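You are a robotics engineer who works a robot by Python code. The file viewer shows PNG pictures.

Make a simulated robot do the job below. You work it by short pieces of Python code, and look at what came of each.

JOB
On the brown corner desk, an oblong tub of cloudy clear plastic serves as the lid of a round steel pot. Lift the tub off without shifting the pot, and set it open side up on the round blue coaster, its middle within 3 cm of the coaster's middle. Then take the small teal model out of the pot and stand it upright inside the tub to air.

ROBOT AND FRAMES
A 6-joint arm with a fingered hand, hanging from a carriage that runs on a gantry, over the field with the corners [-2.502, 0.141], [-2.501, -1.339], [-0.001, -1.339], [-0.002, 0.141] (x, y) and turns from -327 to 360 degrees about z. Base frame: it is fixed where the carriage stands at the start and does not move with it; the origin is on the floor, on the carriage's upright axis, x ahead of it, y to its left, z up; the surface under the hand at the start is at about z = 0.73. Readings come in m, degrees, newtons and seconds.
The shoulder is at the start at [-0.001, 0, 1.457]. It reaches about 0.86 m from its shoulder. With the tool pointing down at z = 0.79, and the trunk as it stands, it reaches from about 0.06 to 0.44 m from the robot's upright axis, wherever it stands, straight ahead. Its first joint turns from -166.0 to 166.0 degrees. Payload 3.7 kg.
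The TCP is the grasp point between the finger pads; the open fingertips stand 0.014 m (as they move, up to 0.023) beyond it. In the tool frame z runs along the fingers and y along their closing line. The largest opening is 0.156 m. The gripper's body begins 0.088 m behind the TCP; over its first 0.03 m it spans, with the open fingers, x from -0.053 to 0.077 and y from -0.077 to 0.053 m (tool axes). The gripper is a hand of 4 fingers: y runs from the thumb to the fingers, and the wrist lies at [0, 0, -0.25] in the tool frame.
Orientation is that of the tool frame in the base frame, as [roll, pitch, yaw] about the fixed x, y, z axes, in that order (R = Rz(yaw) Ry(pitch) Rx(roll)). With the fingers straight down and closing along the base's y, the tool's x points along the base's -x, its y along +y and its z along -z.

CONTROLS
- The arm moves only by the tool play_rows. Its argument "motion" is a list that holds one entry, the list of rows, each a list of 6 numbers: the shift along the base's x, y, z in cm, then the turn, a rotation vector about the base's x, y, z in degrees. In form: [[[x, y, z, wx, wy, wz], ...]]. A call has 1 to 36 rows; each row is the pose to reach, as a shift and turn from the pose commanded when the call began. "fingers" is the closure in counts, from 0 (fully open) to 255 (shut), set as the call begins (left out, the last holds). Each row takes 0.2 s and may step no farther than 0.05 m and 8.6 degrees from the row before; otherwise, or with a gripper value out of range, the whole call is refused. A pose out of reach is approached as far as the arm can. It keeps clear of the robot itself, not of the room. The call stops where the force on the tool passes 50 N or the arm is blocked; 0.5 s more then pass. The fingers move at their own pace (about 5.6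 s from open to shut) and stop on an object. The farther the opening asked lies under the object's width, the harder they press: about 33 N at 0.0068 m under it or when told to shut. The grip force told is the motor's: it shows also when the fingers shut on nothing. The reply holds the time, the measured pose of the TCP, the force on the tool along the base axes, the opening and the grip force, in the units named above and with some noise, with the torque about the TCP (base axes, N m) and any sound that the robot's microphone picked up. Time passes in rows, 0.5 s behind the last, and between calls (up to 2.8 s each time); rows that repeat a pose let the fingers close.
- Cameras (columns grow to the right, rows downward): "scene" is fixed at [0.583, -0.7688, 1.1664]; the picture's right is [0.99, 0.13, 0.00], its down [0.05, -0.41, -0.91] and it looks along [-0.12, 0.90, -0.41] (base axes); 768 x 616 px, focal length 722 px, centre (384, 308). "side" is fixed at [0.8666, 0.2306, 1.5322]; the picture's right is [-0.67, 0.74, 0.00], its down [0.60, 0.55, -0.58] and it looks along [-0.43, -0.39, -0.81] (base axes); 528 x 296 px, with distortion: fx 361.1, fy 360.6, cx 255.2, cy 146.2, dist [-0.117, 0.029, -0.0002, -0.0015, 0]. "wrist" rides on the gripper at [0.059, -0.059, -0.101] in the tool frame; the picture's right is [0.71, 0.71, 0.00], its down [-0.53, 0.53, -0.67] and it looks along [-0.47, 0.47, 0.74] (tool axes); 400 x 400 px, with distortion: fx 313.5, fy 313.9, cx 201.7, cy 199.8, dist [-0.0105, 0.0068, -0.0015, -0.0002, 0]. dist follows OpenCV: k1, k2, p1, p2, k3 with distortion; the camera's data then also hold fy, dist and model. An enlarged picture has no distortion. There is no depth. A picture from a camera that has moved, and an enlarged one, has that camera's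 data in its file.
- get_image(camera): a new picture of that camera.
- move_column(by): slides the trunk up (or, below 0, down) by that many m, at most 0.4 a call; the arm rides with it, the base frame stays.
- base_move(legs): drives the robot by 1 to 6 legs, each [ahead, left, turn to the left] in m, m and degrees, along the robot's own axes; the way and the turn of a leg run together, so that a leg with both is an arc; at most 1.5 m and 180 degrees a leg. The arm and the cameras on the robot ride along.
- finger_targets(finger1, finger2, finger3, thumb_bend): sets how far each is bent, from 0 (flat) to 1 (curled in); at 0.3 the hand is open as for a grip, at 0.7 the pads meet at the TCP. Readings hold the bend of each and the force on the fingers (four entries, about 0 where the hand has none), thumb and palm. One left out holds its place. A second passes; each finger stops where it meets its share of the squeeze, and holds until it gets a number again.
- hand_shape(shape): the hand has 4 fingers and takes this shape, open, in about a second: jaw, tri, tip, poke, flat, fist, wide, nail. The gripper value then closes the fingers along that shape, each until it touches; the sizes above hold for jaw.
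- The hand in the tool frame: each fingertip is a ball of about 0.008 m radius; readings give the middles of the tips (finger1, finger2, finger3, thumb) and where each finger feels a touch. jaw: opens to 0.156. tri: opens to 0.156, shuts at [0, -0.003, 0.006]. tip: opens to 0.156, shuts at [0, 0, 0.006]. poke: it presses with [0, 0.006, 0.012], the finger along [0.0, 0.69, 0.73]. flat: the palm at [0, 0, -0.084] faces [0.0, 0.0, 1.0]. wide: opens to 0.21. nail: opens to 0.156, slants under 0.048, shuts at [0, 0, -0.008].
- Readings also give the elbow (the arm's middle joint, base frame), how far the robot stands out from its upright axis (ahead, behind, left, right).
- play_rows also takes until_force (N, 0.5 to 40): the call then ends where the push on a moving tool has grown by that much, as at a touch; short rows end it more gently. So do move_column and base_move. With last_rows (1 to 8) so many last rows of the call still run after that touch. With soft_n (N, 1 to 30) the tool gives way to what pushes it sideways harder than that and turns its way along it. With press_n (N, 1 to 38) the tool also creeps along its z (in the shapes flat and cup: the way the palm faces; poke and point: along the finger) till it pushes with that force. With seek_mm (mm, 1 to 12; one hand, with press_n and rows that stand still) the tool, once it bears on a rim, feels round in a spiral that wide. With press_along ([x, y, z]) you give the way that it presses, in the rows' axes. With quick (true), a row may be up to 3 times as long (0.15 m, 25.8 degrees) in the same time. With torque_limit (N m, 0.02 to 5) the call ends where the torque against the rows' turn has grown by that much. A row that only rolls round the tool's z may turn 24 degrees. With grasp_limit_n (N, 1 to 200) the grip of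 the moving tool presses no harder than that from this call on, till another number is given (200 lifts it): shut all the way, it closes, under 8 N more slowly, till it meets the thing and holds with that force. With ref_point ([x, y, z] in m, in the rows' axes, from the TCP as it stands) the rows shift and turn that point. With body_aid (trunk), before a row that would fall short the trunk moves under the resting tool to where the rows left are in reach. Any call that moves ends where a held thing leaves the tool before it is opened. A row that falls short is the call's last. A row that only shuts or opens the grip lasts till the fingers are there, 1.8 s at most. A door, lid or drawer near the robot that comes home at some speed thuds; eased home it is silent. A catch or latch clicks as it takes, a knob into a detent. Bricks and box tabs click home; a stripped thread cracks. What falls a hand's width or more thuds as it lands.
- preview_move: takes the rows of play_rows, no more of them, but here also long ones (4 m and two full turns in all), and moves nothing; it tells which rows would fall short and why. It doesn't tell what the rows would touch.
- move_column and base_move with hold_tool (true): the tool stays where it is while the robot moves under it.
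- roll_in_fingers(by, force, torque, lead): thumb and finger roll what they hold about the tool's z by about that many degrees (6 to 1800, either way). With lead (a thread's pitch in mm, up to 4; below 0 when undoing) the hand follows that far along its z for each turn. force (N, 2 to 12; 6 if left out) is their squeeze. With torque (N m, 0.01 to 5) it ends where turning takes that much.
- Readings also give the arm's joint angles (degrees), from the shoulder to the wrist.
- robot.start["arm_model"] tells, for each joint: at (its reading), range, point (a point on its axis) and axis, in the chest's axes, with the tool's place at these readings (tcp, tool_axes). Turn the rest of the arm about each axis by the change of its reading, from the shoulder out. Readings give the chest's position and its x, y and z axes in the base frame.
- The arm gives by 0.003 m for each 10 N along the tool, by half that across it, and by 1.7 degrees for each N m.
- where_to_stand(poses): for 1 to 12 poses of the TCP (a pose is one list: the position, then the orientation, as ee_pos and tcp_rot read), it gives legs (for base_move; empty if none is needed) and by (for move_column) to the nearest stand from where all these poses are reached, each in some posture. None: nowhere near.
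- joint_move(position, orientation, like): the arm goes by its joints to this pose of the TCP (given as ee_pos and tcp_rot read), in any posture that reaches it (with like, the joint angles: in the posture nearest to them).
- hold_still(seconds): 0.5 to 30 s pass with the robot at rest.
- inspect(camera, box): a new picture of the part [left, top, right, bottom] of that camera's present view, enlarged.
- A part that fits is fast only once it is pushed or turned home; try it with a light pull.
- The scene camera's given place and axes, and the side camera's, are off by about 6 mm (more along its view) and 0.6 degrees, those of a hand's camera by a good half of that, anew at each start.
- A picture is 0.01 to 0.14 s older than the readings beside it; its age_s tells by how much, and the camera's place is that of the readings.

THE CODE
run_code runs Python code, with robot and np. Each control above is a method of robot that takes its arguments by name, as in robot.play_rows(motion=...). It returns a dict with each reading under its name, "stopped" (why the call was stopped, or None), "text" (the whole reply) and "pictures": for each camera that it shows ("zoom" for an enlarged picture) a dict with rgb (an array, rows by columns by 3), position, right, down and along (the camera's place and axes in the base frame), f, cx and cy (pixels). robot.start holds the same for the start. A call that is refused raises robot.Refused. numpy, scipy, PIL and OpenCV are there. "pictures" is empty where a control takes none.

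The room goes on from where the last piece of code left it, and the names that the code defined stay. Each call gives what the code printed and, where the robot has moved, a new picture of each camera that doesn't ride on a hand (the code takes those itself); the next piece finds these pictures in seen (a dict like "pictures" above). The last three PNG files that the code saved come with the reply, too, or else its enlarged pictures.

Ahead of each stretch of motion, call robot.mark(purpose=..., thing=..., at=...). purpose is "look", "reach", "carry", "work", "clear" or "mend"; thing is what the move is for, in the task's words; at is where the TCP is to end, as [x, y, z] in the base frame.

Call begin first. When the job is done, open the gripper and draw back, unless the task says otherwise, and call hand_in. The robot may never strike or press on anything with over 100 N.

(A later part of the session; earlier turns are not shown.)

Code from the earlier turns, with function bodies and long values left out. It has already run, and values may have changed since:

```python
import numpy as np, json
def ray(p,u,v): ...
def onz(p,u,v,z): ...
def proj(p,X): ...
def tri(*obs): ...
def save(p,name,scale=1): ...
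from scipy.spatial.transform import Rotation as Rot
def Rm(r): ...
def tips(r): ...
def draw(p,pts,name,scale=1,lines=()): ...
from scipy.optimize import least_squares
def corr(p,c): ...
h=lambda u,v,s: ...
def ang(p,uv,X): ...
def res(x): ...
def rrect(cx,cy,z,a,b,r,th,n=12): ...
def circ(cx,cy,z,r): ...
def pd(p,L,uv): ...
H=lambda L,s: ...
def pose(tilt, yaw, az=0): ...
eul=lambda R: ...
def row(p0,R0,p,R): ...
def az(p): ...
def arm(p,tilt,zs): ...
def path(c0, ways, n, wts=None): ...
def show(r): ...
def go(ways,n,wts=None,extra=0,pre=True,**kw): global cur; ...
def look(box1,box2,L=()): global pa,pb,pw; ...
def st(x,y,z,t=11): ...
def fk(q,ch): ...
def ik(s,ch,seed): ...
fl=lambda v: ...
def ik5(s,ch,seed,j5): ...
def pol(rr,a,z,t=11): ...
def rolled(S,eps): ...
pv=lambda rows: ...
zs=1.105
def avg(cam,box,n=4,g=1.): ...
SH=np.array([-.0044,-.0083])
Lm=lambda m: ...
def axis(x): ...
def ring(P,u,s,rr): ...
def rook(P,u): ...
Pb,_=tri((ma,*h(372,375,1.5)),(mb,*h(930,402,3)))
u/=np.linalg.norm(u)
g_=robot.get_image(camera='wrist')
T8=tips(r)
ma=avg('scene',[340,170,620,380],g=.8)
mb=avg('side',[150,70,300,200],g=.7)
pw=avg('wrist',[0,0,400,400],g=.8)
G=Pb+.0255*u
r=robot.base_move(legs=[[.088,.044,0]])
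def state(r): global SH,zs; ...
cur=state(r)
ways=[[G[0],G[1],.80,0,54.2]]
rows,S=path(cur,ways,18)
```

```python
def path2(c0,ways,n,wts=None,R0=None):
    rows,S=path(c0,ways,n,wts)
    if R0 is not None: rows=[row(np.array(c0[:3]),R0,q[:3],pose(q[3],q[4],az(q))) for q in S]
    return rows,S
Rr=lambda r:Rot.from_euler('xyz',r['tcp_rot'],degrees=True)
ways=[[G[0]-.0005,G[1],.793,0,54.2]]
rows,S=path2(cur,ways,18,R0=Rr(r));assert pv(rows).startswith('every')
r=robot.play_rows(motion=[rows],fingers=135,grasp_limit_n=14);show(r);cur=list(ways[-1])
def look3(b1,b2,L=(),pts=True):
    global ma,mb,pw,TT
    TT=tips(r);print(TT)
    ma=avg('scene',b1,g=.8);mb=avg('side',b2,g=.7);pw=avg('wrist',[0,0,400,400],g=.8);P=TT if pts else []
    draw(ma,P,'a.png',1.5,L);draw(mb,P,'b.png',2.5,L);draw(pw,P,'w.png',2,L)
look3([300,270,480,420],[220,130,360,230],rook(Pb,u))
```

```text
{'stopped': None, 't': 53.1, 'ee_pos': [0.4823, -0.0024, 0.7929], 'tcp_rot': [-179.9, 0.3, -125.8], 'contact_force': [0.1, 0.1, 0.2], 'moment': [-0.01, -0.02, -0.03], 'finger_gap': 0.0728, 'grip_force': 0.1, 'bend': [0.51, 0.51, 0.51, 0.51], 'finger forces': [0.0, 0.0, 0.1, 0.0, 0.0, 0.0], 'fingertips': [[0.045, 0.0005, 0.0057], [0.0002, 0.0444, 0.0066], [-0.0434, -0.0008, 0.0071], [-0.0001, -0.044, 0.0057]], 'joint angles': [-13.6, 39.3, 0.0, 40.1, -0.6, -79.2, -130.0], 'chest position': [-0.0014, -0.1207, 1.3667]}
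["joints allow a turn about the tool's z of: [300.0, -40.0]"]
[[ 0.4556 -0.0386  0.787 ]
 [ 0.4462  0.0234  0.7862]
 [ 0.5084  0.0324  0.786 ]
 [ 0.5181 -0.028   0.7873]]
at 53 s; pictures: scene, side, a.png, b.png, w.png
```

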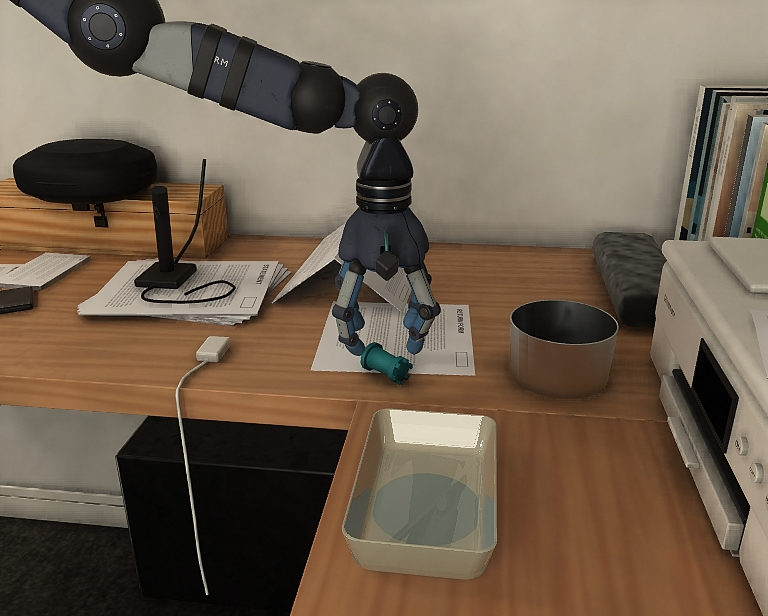

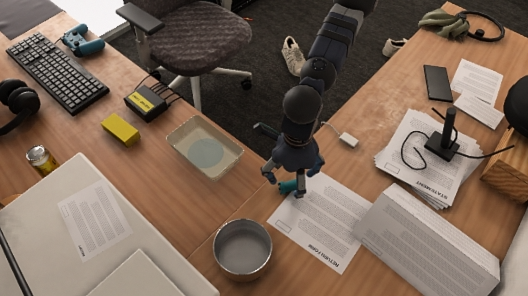

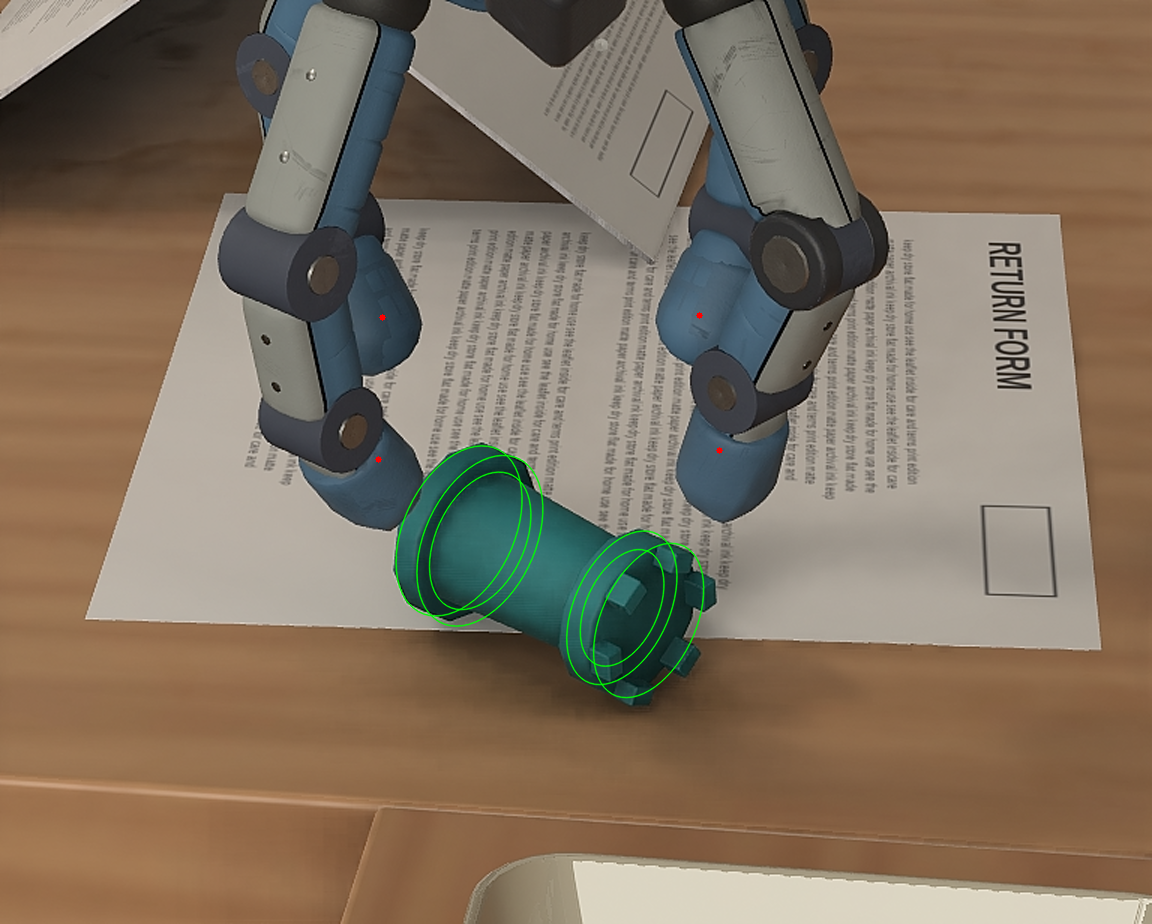

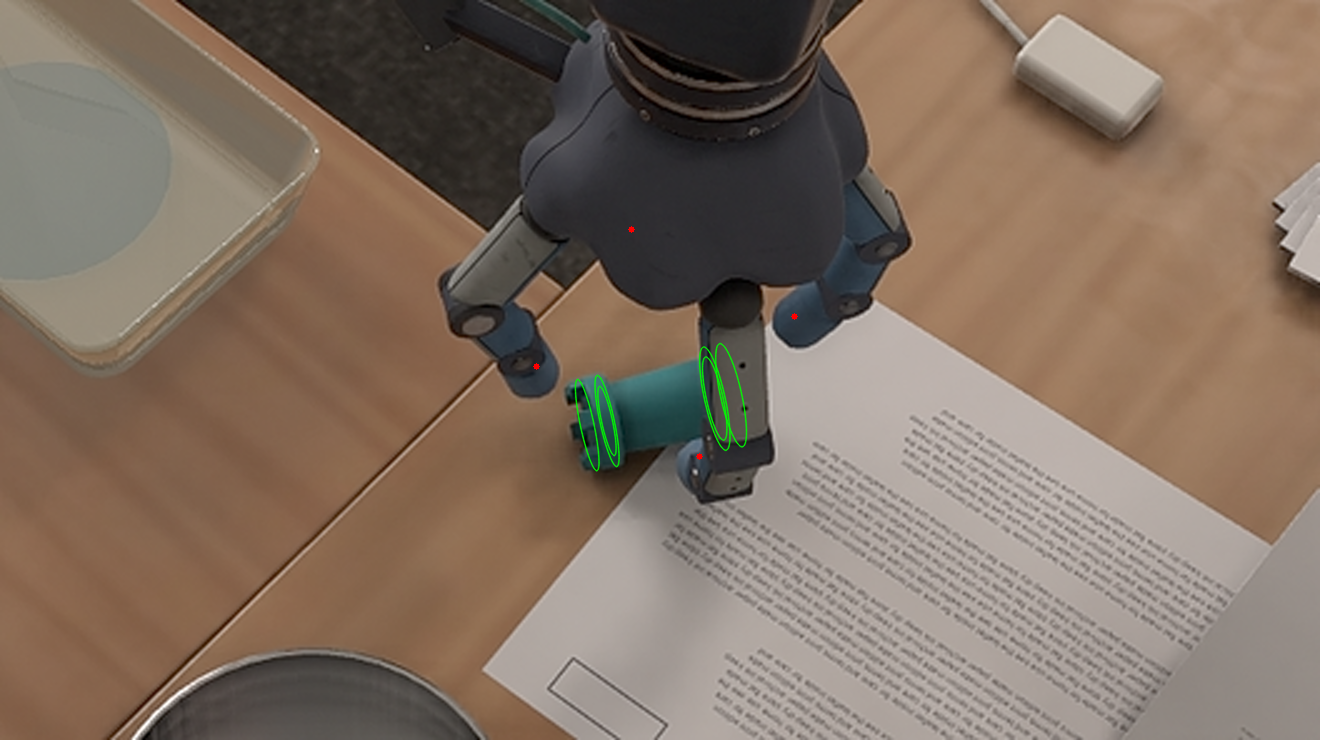

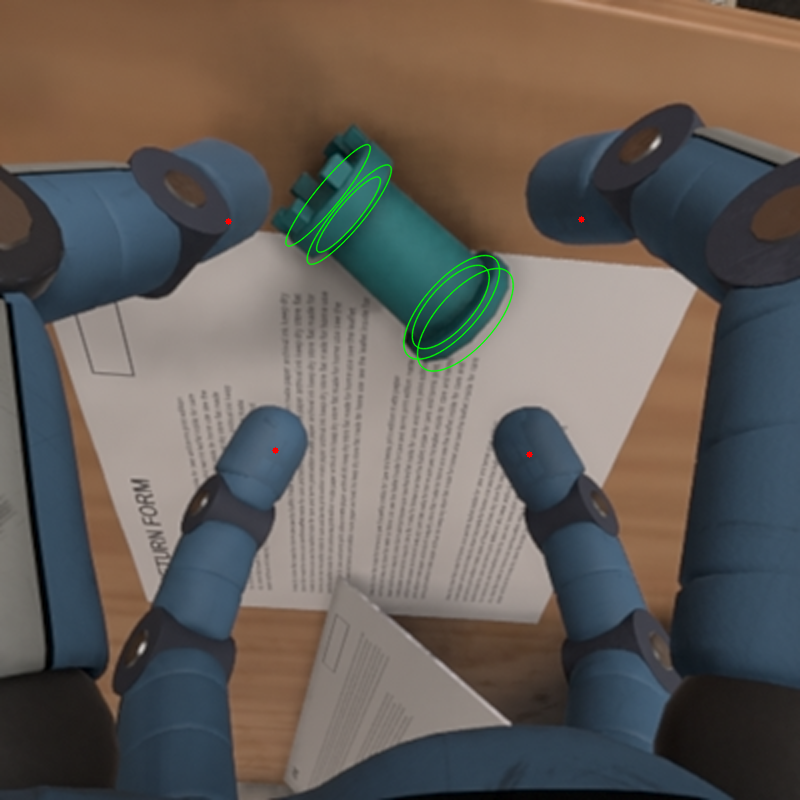

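```python
r=robot.move_column(by=-.044);show(r);assert r['stopped'] is None and max(r['finger forces'])<1
e=np.array(r['ee_pos']);d=(np.array([G[0],G[1],.749])-e)*100;d[2]=np.clip(d[2],-.1,.1);print(d)
r=robot.play_rows(motion=[[fl(d)+[0,0,0]]*9],fingers=255,grasp_limit_n=14);show(r)
cur[2]=.749;zs=r['chest position'][2]
look3([300,270,480,420],[220,130,360,230],rook(Pb,u))
```

```text
{'stopped': None, 't': 54.2, 'ee_pos': [0.4816, -0.0025, 0.7488], 'tcp_rot': [-179.9, 0.3, -125.9], 'contact_force': [0.1, 0.6, -0.5], 'moment': [-0.03, 0.03, -0.02], 'finger_gap': 0.0729, 'grip_force': 0.1, 'bend': [0.51, 0.51, 0.51, 0.51], 'finger forces': [0.0, 0.0, 0.0, 0.1, 0.0, 0.1], 'fingertips': [[0.045, 0.0005, 0.0057], [0.0002, 0.0444, 0.0066], [-0.0434, -0.0008, 0.0071], [-0.0001, -0.044, 0.0057]], 'joint angles': [-13.6, 39.3, 0.0, 40.2, -0.7, -79.2, -129.9], 'chest position': [-0.0023, -0.1209, 1.3226]}
[]
[0.1437 0.1949 0.02  ]
{'stopped': None, 't': 56.5, 'ee_pos': [0.4834, -0.0014, 0.7479], 'tcp_rot': [-179.9, 0.3, -125.9], 'contact_force': [-0.2, 1.0, 1.0], 'moment': [0.0, 0.0, 0.02], 'finger_gap': 0.0371, 'grip_force': 10.0, 'bend': [0.64, 0.58, 0.65, 0.58], 'finger forces': [3.3, 3.5, 3.3, 0.0, 3.0, 0.1], 'fingertips': [[0.019, 0.0003, 0.0068], [-0.0005, 0.0303, 0.0071], [-0.0179, 0.0002, 0.0068], [0.0, -0.0316, 0.0058]], 'joint angles': [-13.7, 40.0, 0.0, 38.9, -0.7, -78.5, -129.8], 'chest position': [-0.0024, -0.121, 1.3226]}
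['mean force: [0.04, -0.07, 0.41]', 'touch: [[0.0131, 0.0002, 0.0047], [-0.0002, 0.024, 0.007], [-0.0111, 0.0001, 0.0057], [0.0001, -0.0259, 0.006]]', "joints allow a turn about the tool's z of: [300.0, -40.0]"]
[[ 0.472  -0.0166  0.741 ]
 [ 0.4592  0.0168  0.7407]
 [ 0.4938  0.0132  0.7412]
 [ 0.509  -0.0199  0.7422]]
at 56 s; pictures: scene, side, a.png, b.png, w.png
```

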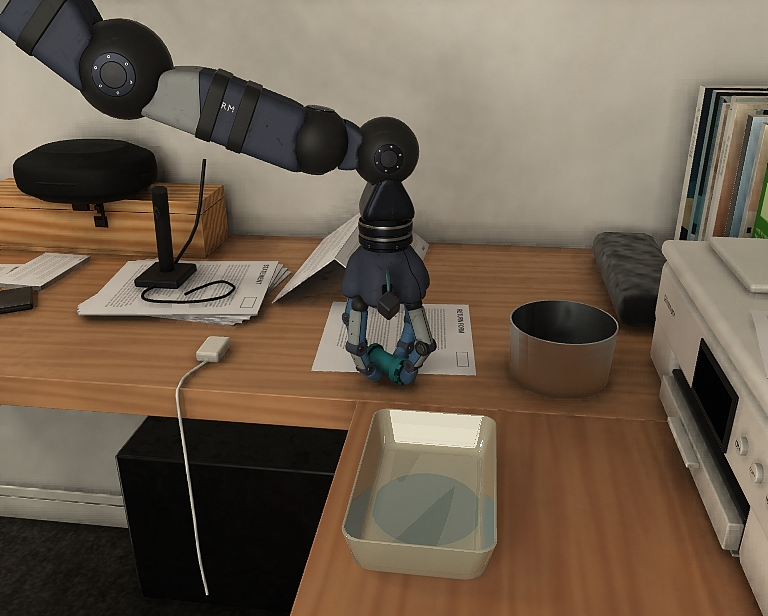

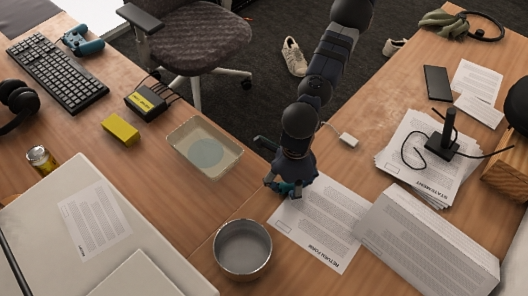

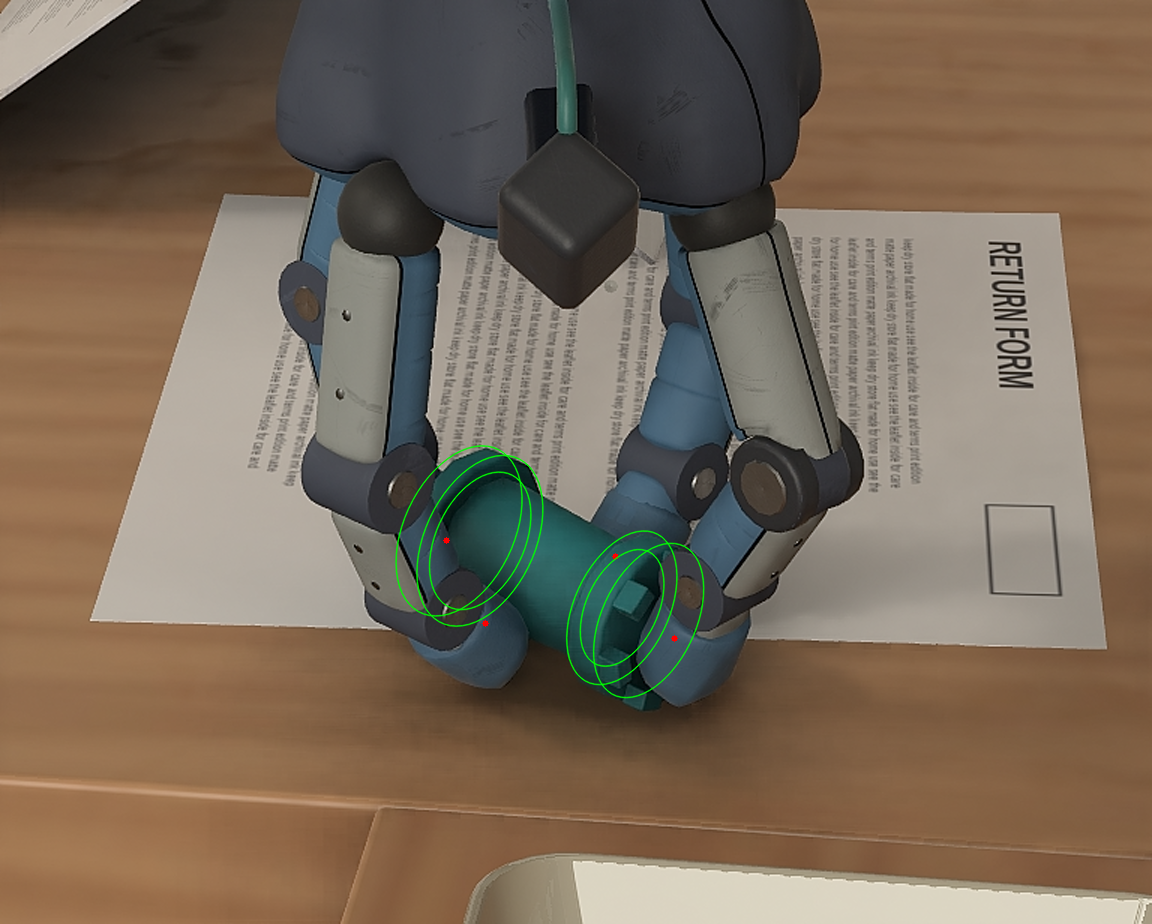

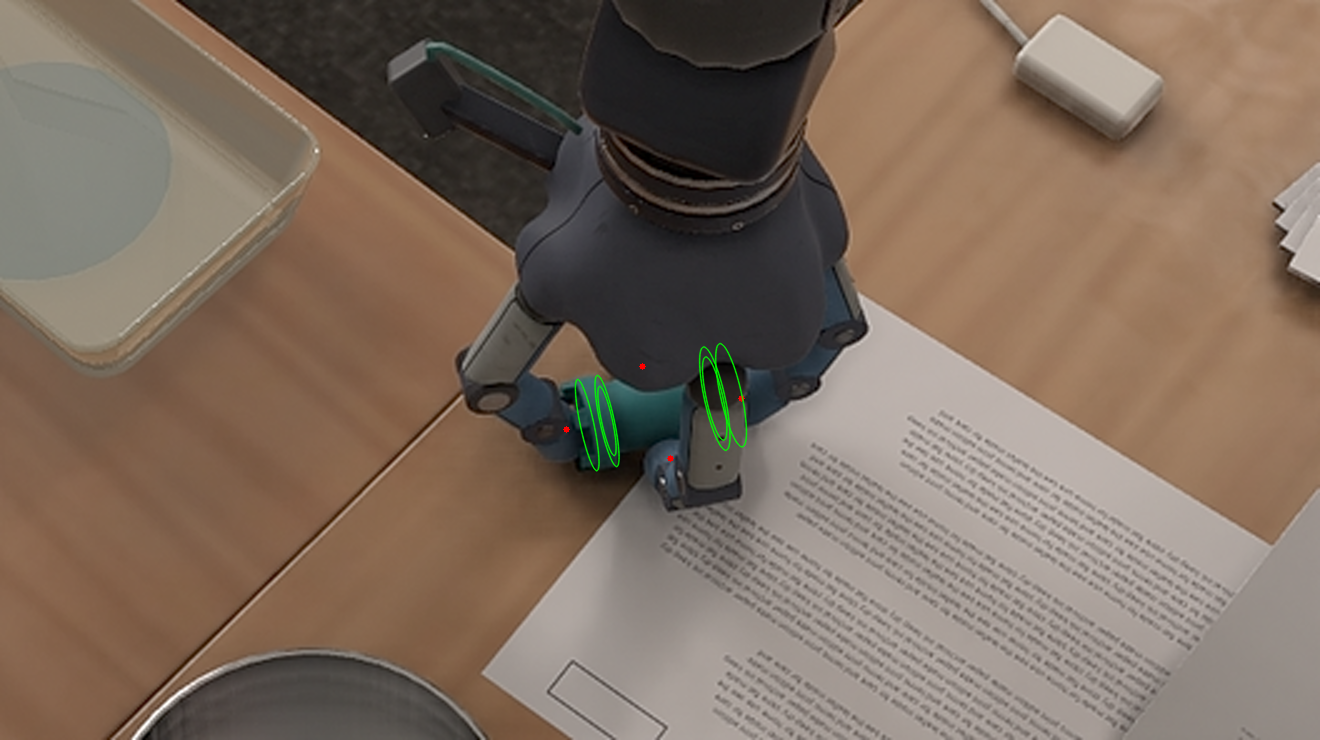

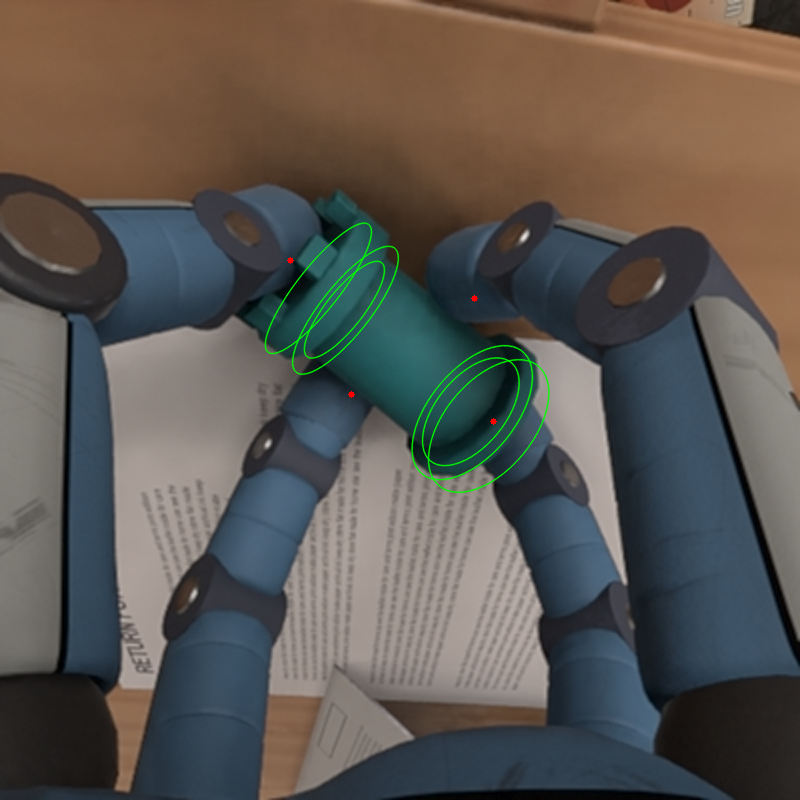

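```python
SH=np.array([-.002,-.121]);cur=[.4832,-.0012,.7485,0,54.2]
P2=lambda rr,a,z,t,yaw:[SH[0]+rr*np.cos(np.radians(a)),SH[1]+rr*np.sin(np.radians(a)),z,t,yaw]
rr0=np.hypot(*(np.array(cur[:2])-SH));aa0=az(cur);print(rr0,aa0)
S=[P2(rr0,aa0,.7485+dz,0,54.2) for dz in(.002,.005,.007)]
n=21
w_=np.r_[.3,.6,.85,np.ones(n-6),.85,.6,.3];f=np.cumsum(w_)/w_.sum()
S+=[P2(rr0+.001*k,aa0+(18-aa0)*k,.7555,0,54.2-126.1*k) for k in f]
S+=[P2(rr0+.001,18,z,0,-71.9) for z in(.753,.7505,.7492,.7485)]
R0=pose(0,54.2);rows=[row(np.array(cur[:3]),R0,q[:3],pose(0,q[4])) for q in S]
print(arm(S[3][:3],0,zs),arm(S[-1][:3],0,zs),pv(rows));assert pv(rows).startswith('every')
robot.mark(purpose='mend',thing='small teal model',at=fl(S[-1][:3]))
r=robot.play_rows(motion=[rows]);show(r);cur=list(S[-1])
look3([290,250,470,400],[230,130,370,230])
```

```text
0.49977102757162706 13.869411620150265
(np.float64(0.5917), np.float64(-80.6)) (np.float64(0.5963), np.float64(-77.9)) every row is in reach
{'stopped': None, 't': 62.3, 'ee_pos': [0.4771, 0.035, 0.7485], 'tcp_rot': [180.0, 0.3, 108.4], 'contact_force': [-0.3, -1.0, 0.0], 'moment': [0.0, -0.03, 0.03], 'finger_gap': 0.0376, 'grip_force': 10.1, 'bend': [0.65, 0.59, 0.66, 0.58], 'finger forces': [8.3, 9.8, 9.5, 0.0, 9.7, 0.1], 'fingertips': [[0.018, 0.0, 0.0054], [-0.0001, 0.031, 0.0057], [-0.0162, -0.0002, 0.0064], [0.0001, -0.0318, 0.0066]], 'joint angles': [-18.3, 41.4, 0.0, 36.0, 1.3, -77.4, -1.4], 'chest position': [-0.0022, -0.1209, 1.3226]}
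['touch: [[0.0132, -0.0003, 0.0033], [0.0, 0.0233, 0.0071], [-0.0113, 0.0, 0.0042], [0.0004, -0.0265, 0.0062]]', "joints allow a turn about the tool's z of: [170.0, -170.0]"]
[[0.4714 0.0521 0.743 ]
 [0.5066 0.0447 0.7428]
 [0.482  0.0195 0.7422]
 [0.4469 0.025  0.7419]]
at 62 s; pictures: scene, side, a.png, b.png, w.png
```

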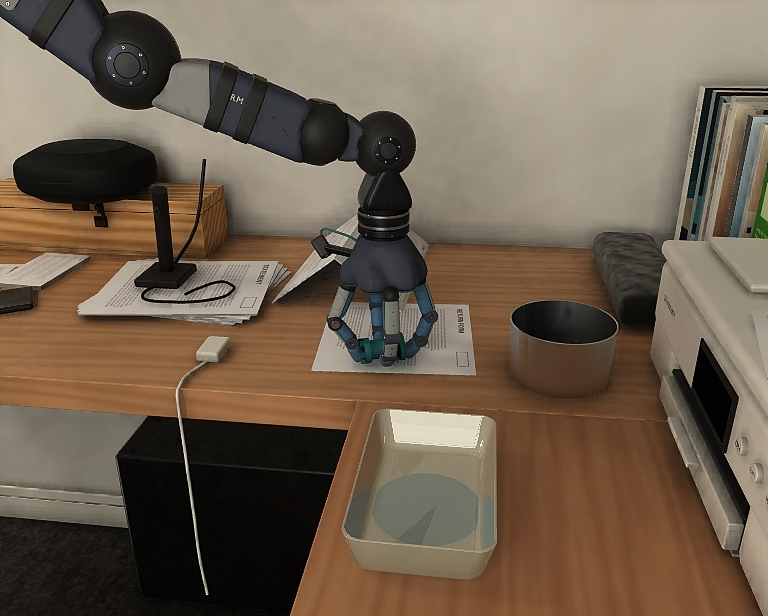

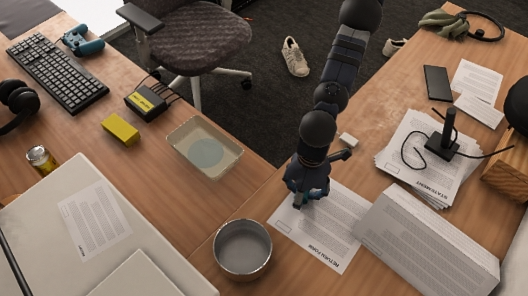

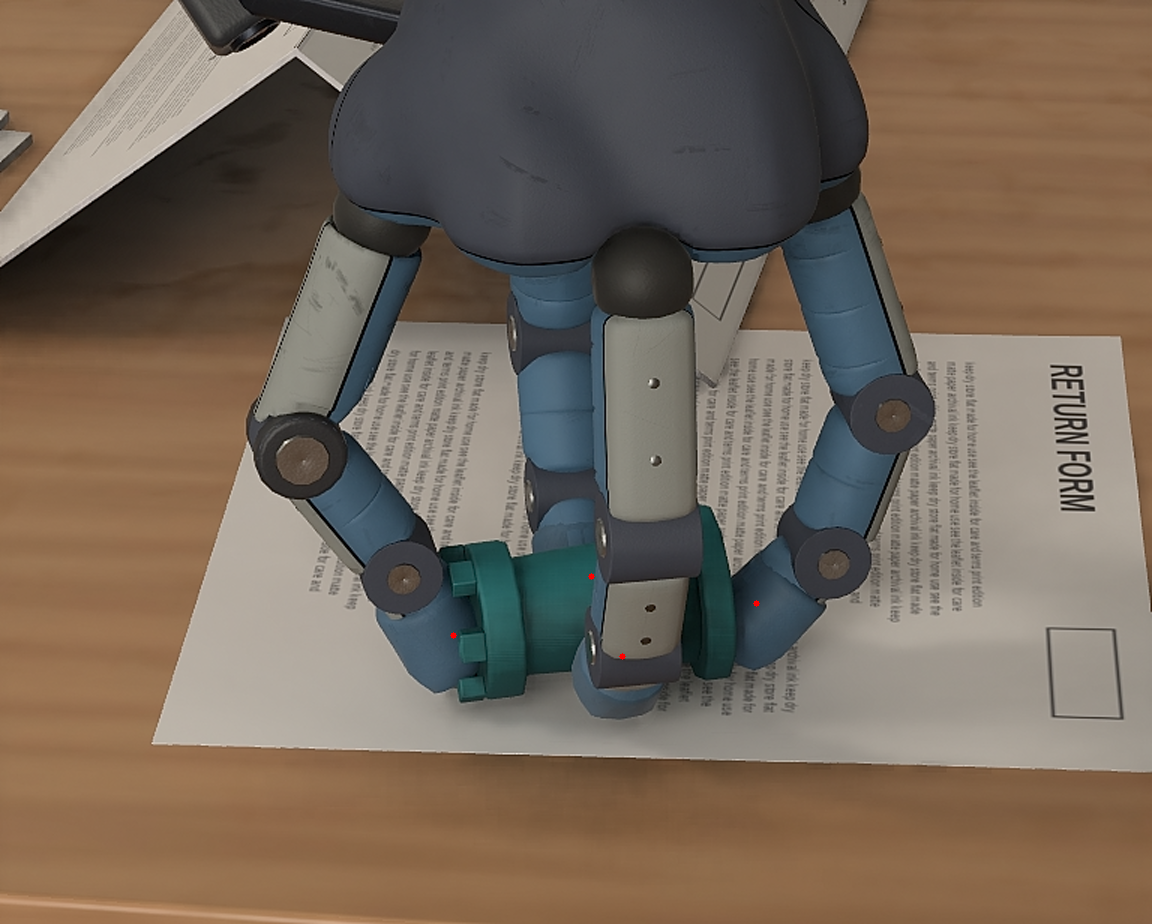

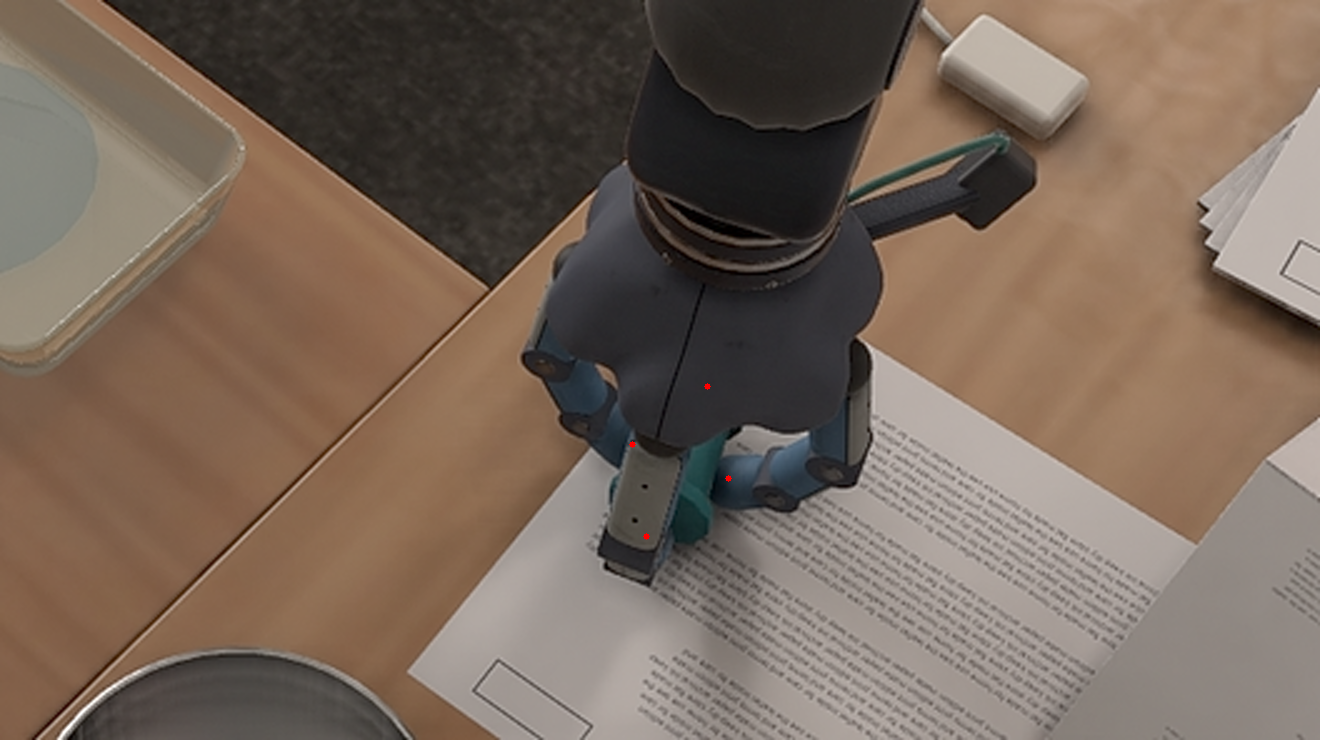

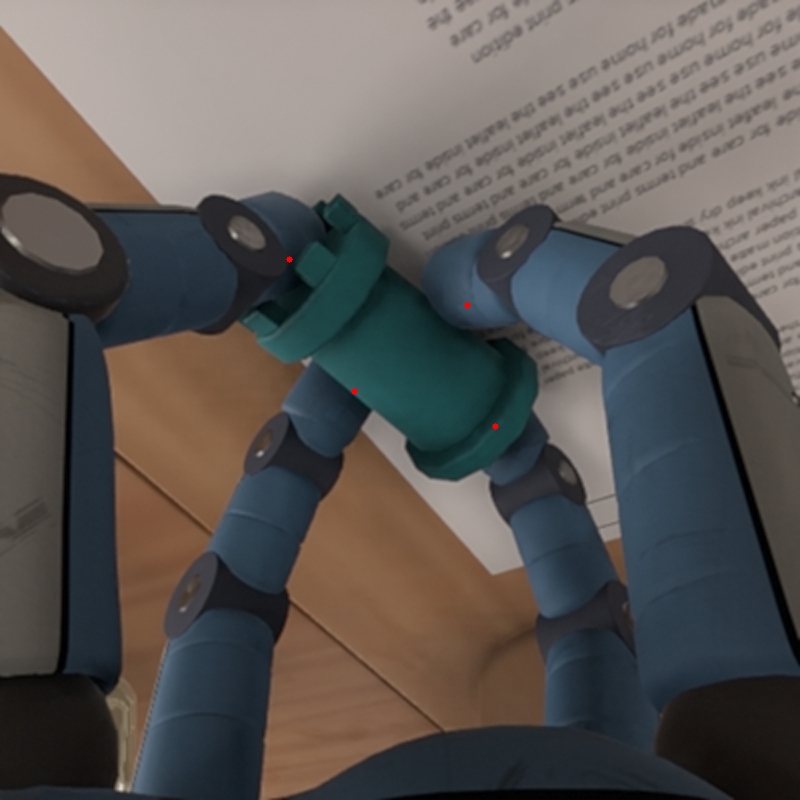

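```python
r=robot.play_rows(motion=[[[0,0,-.17,0,0,0]]],);show(r)
cur[2]-=.0017
ways=[P2(rr0,18,.778,4,-72),P2(rr0+.002,18,.797,60,-117)]
rows,S=path(cur,ways,24,wts=[1,3.6]);rows=[[0.]*6]*7+rows
def low(q,rho=.043):
    R=pose(q[3],q[4],az(q));P=[[a*x,a*y,z] for x,y in((1,0),(0,1),(-1,0),(0,-1)) for a,z in((rho,.006),(rho+.012,-.011),(.044+.43*rho,-.04))]
    return (np.array(q[:3])+R.apply(P))[:,2].min()
print([(float(arm(q[:3],q[3],zs)[1]),round(float(low(q)),3)) for q in S]);print(pv(rows));assert pv(rows).startswith('every')
robot.mark(purpose='mend',thing='small teal model',at=fl(P2(rr0,18,.755,0,0)[:3]))
r=robot.play_rows(motion=[rows],fingers=138);show(r);cur=list(ways[-1])
look3([290,270,450,400],[250,140,380,230])
```

```text
{'stopped': None, 't': 62.9, 'ee_pos': [0.4765, 0.0337, 0.7469], 'tcp_rot': [179.9, 0.3, 108.5], 'contact_force': [0.3, -0.3, 2.3], 'moment': [0.03, -0.01, 0.0], 'finger_gap': 0.0376, 'grip_force': 9.1, 'bend': [0.65, 0.59, 0.66, 0.58], 'finger forces': [8.2, 10.4, 9.6, 0.0, 9.9, 0.1], 'fingertips': [[0.018, 0.0, 0.0054], [-0.0001, 0.031, 0.0057], [-0.0162, -0.0002, 0.0064], [0.0001, -0.0318, 0.0066]], 'joint angles': [-18.3, 41.6, 0.0, 35.2, 1.3, -76.8, -1.4], 'chest position': [-0.0022, -0.1209, 1.3226]}
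['touch: [[0.0131, -0.0007, 0.0033], [-0.0004, 0.0235, 0.0074], [-0.0113, 0.0006, 0.0051], [0.0004, -0.0257, 0.0061]]', "joints allow a turn about the tool's z of: [170.0, -170.0]"]
[(-78.1, 0.743), (-79.5, 0.746), (-81.2, 0.751), (-83.1, 0.756), (-84.9, 0.762), (-86.3, 0.767), (-86.9, 0.769), (-87.0, 0.77), (-86.8, 0.771), (-86.1, 0.772), (-84.8, 0.772), (-82.8, 0.771), (-80.0, 0.771), (-76.4, 0.77), (-72.0, 0.769), (-66.8, 0.768), (-61.0, 0.767), (-54.7, 0.766), (-48.3, 0.766), (-41.9, 0.766), (-36.1, 0.767), (-31.0, 0.767), (-27.1, 0.767), (-24.6, 0.768)]
every row is in reach
{'stopped': None, 't': 70.5, 'ee_pos': [0.4759, 0.033, 0.796], 'tcp_rot': [129.6, -37.6, 81.1], 'contact_force': [-0.3, 0.3, 1.2], 'moment': [0.01, 0.0, 0.02], 'finger_gap': 0.0725, 'grip_force': 0.1, 'bend': [0.52, 0.52, 0.52, 0.51], 'finger forces': [0.1, 0.0, 0.1, 0.0, 0.0, 0.0], 'fingertips': [[0.0441, -0.0004, 0.0063], [0.0003, 0.044, 0.006], [-0.044, 0.0005, 0.0071], [0.0002, -0.0442, 0.0059]], 'joint angles': [-17.9, -1.7, 0.0, 86.4, 0.1, -25.0, 45.1], 'chest position': [-0.0023, -0.1209, 1.3226]}
["joints allow a turn about the tool's z of: [120.0, -210.0]"]
[[0.4863 0.0694 0.8195]
 [0.5054 0.01   0.82  ]
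 [0.4766 0.0002 0.7659]
 [0.4562 0.0596 0.7662]]
at 70 s; pictures: scene, side, a.png, b.png, w.png
```

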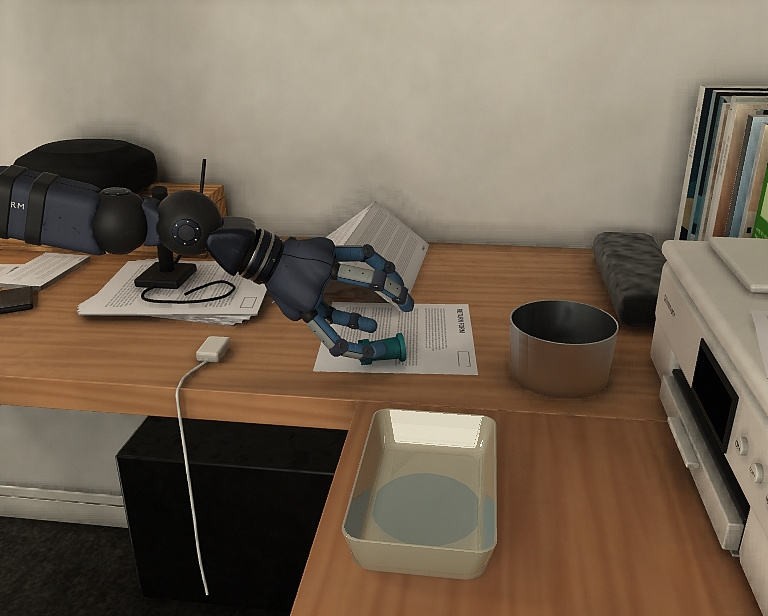

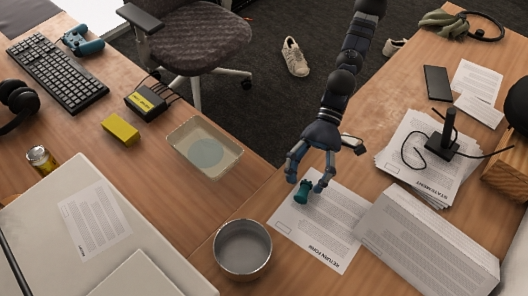

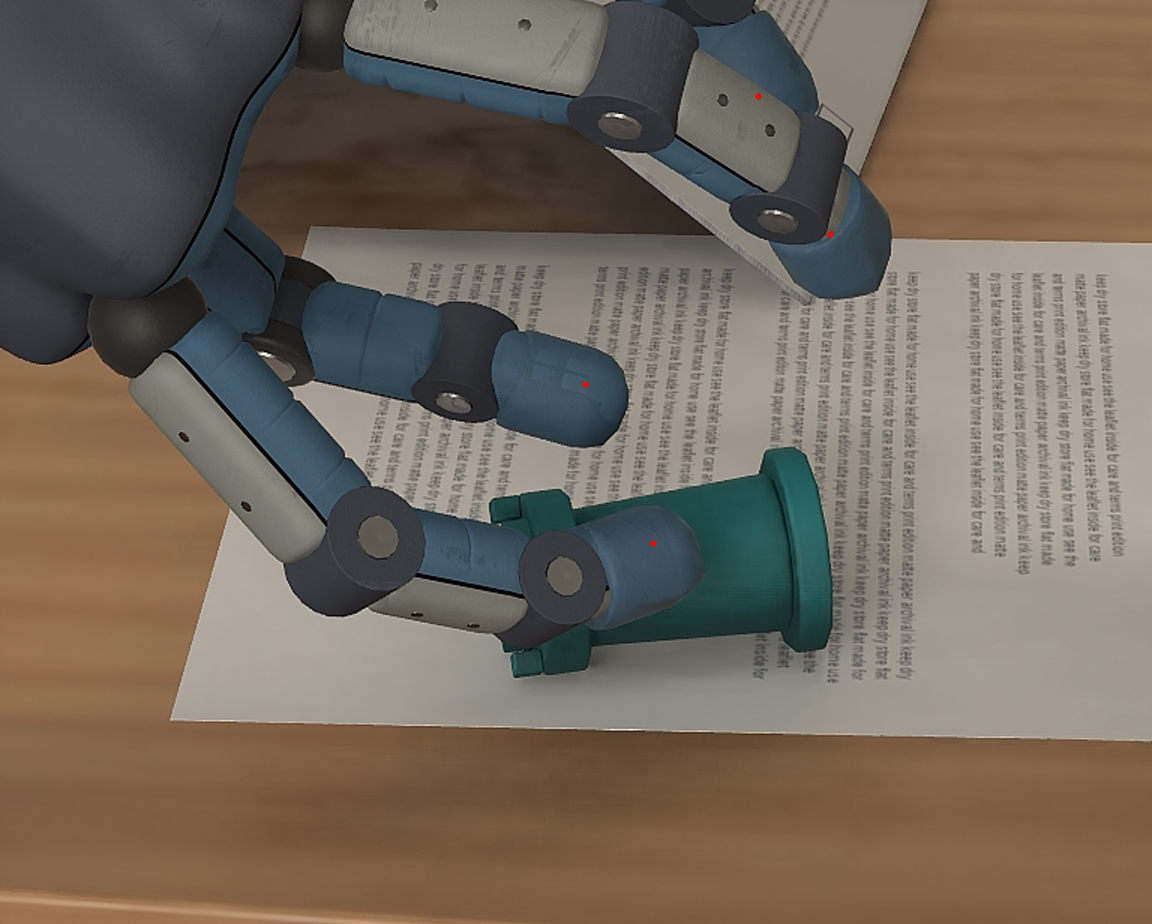

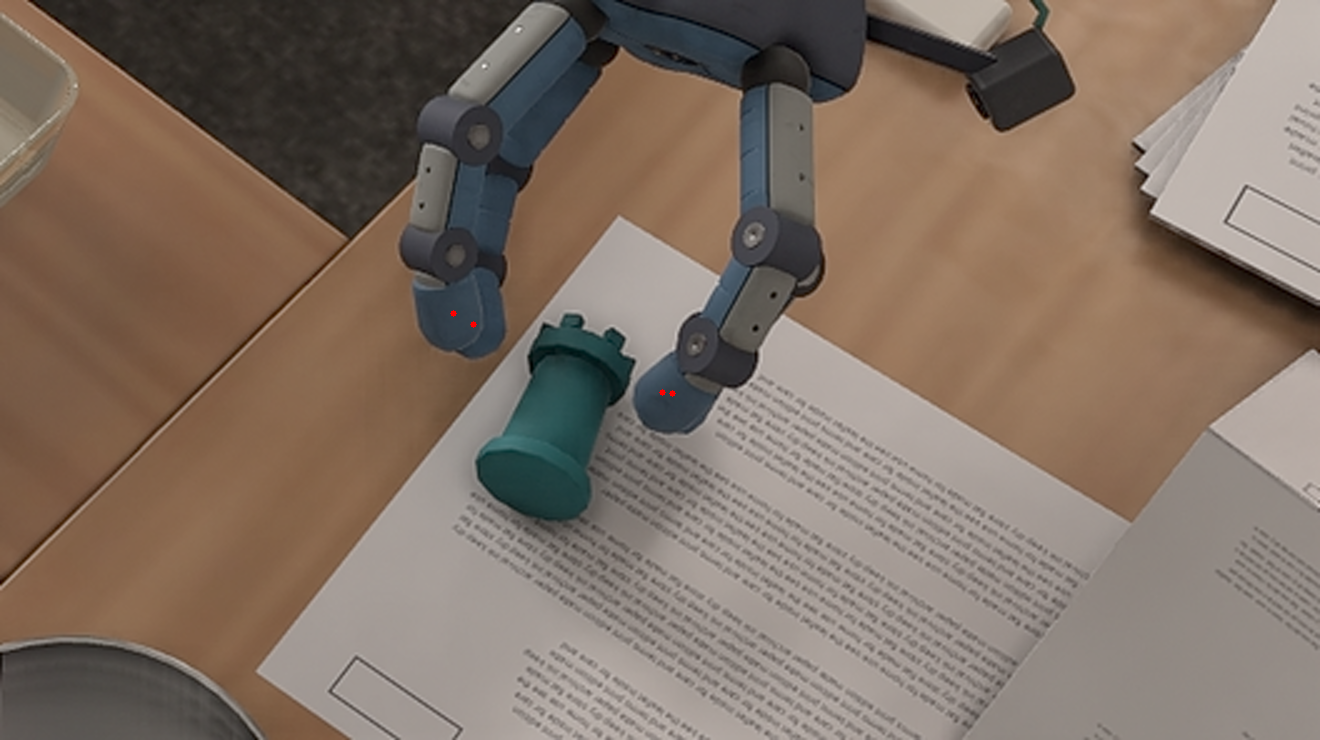

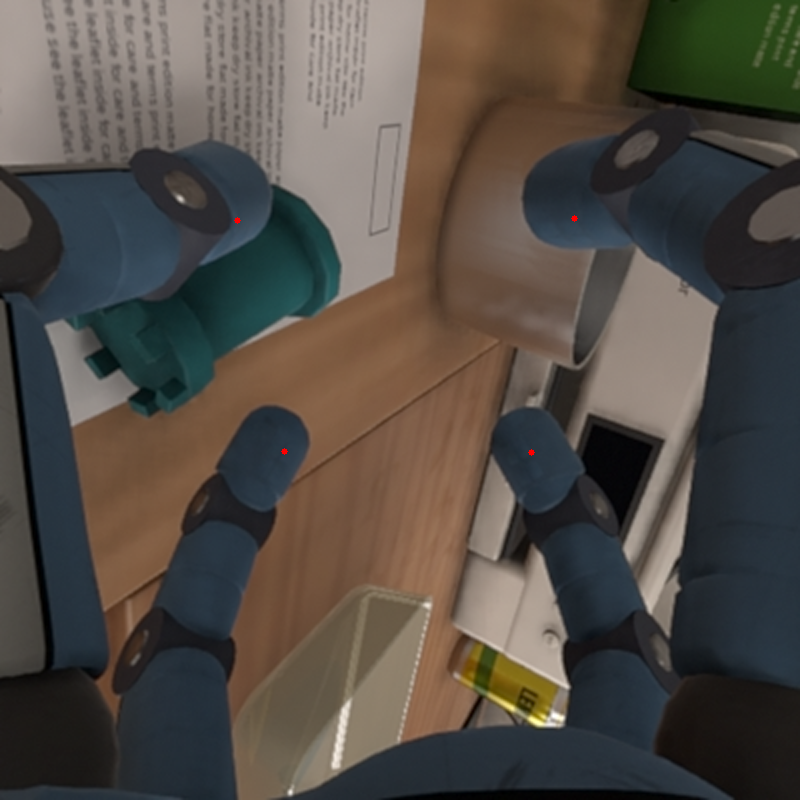

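```python
def rook(P,u): return [ring(P,u,s,rr) for s,rr in((0,.0178),(.005,.0178),(.005,.0145),(.042,.012),(.042,.0158),(.0493,.0158))]
Pb,e1=tri((ma,*h(803,547,1.5)),(mb,*h(534,483,2.5)));Pt,e2=tri((ma,*h(531,584,1.5)),(mb,*h(584,357,2.5)))
u=Pt-Pb;print(Pb,Pt,e1,e2,np.linalg.norm(u));u/=np.linalg.norm(u);print(u,np.degrees(np.arctan2(-u[1],-u[0])))
draw(ma,[],'a.png',1.5,rook(Pb,u));draw(mb,[],'b.png',2.5,rook(Pb,u));draw(pw,[],'w.png',2,rook(Pb,u))
lm=(TT[2]+TT[3])/2;print('lower mid',lm,'neck',Pb+.032*u)
```

```text
[0.4975 0.0419 0.745 ] [0.4514 0.0263 0.7428] [np.float64(0.00011008040250467441), np.float64(0.00011008040250478893)] [np.float64(7.010988534391122e-05), np.float64(7.010988534379215e-05)] 0.048765463031610695
[-0.9464 -0.32   -0.0449] 18.682674033560982
lower mid [0.4664 0.0299 0.766 ] neck [0.4672 0.0317 0.7436]
at 70 s; pictures: a.png, b.png, w.png
```

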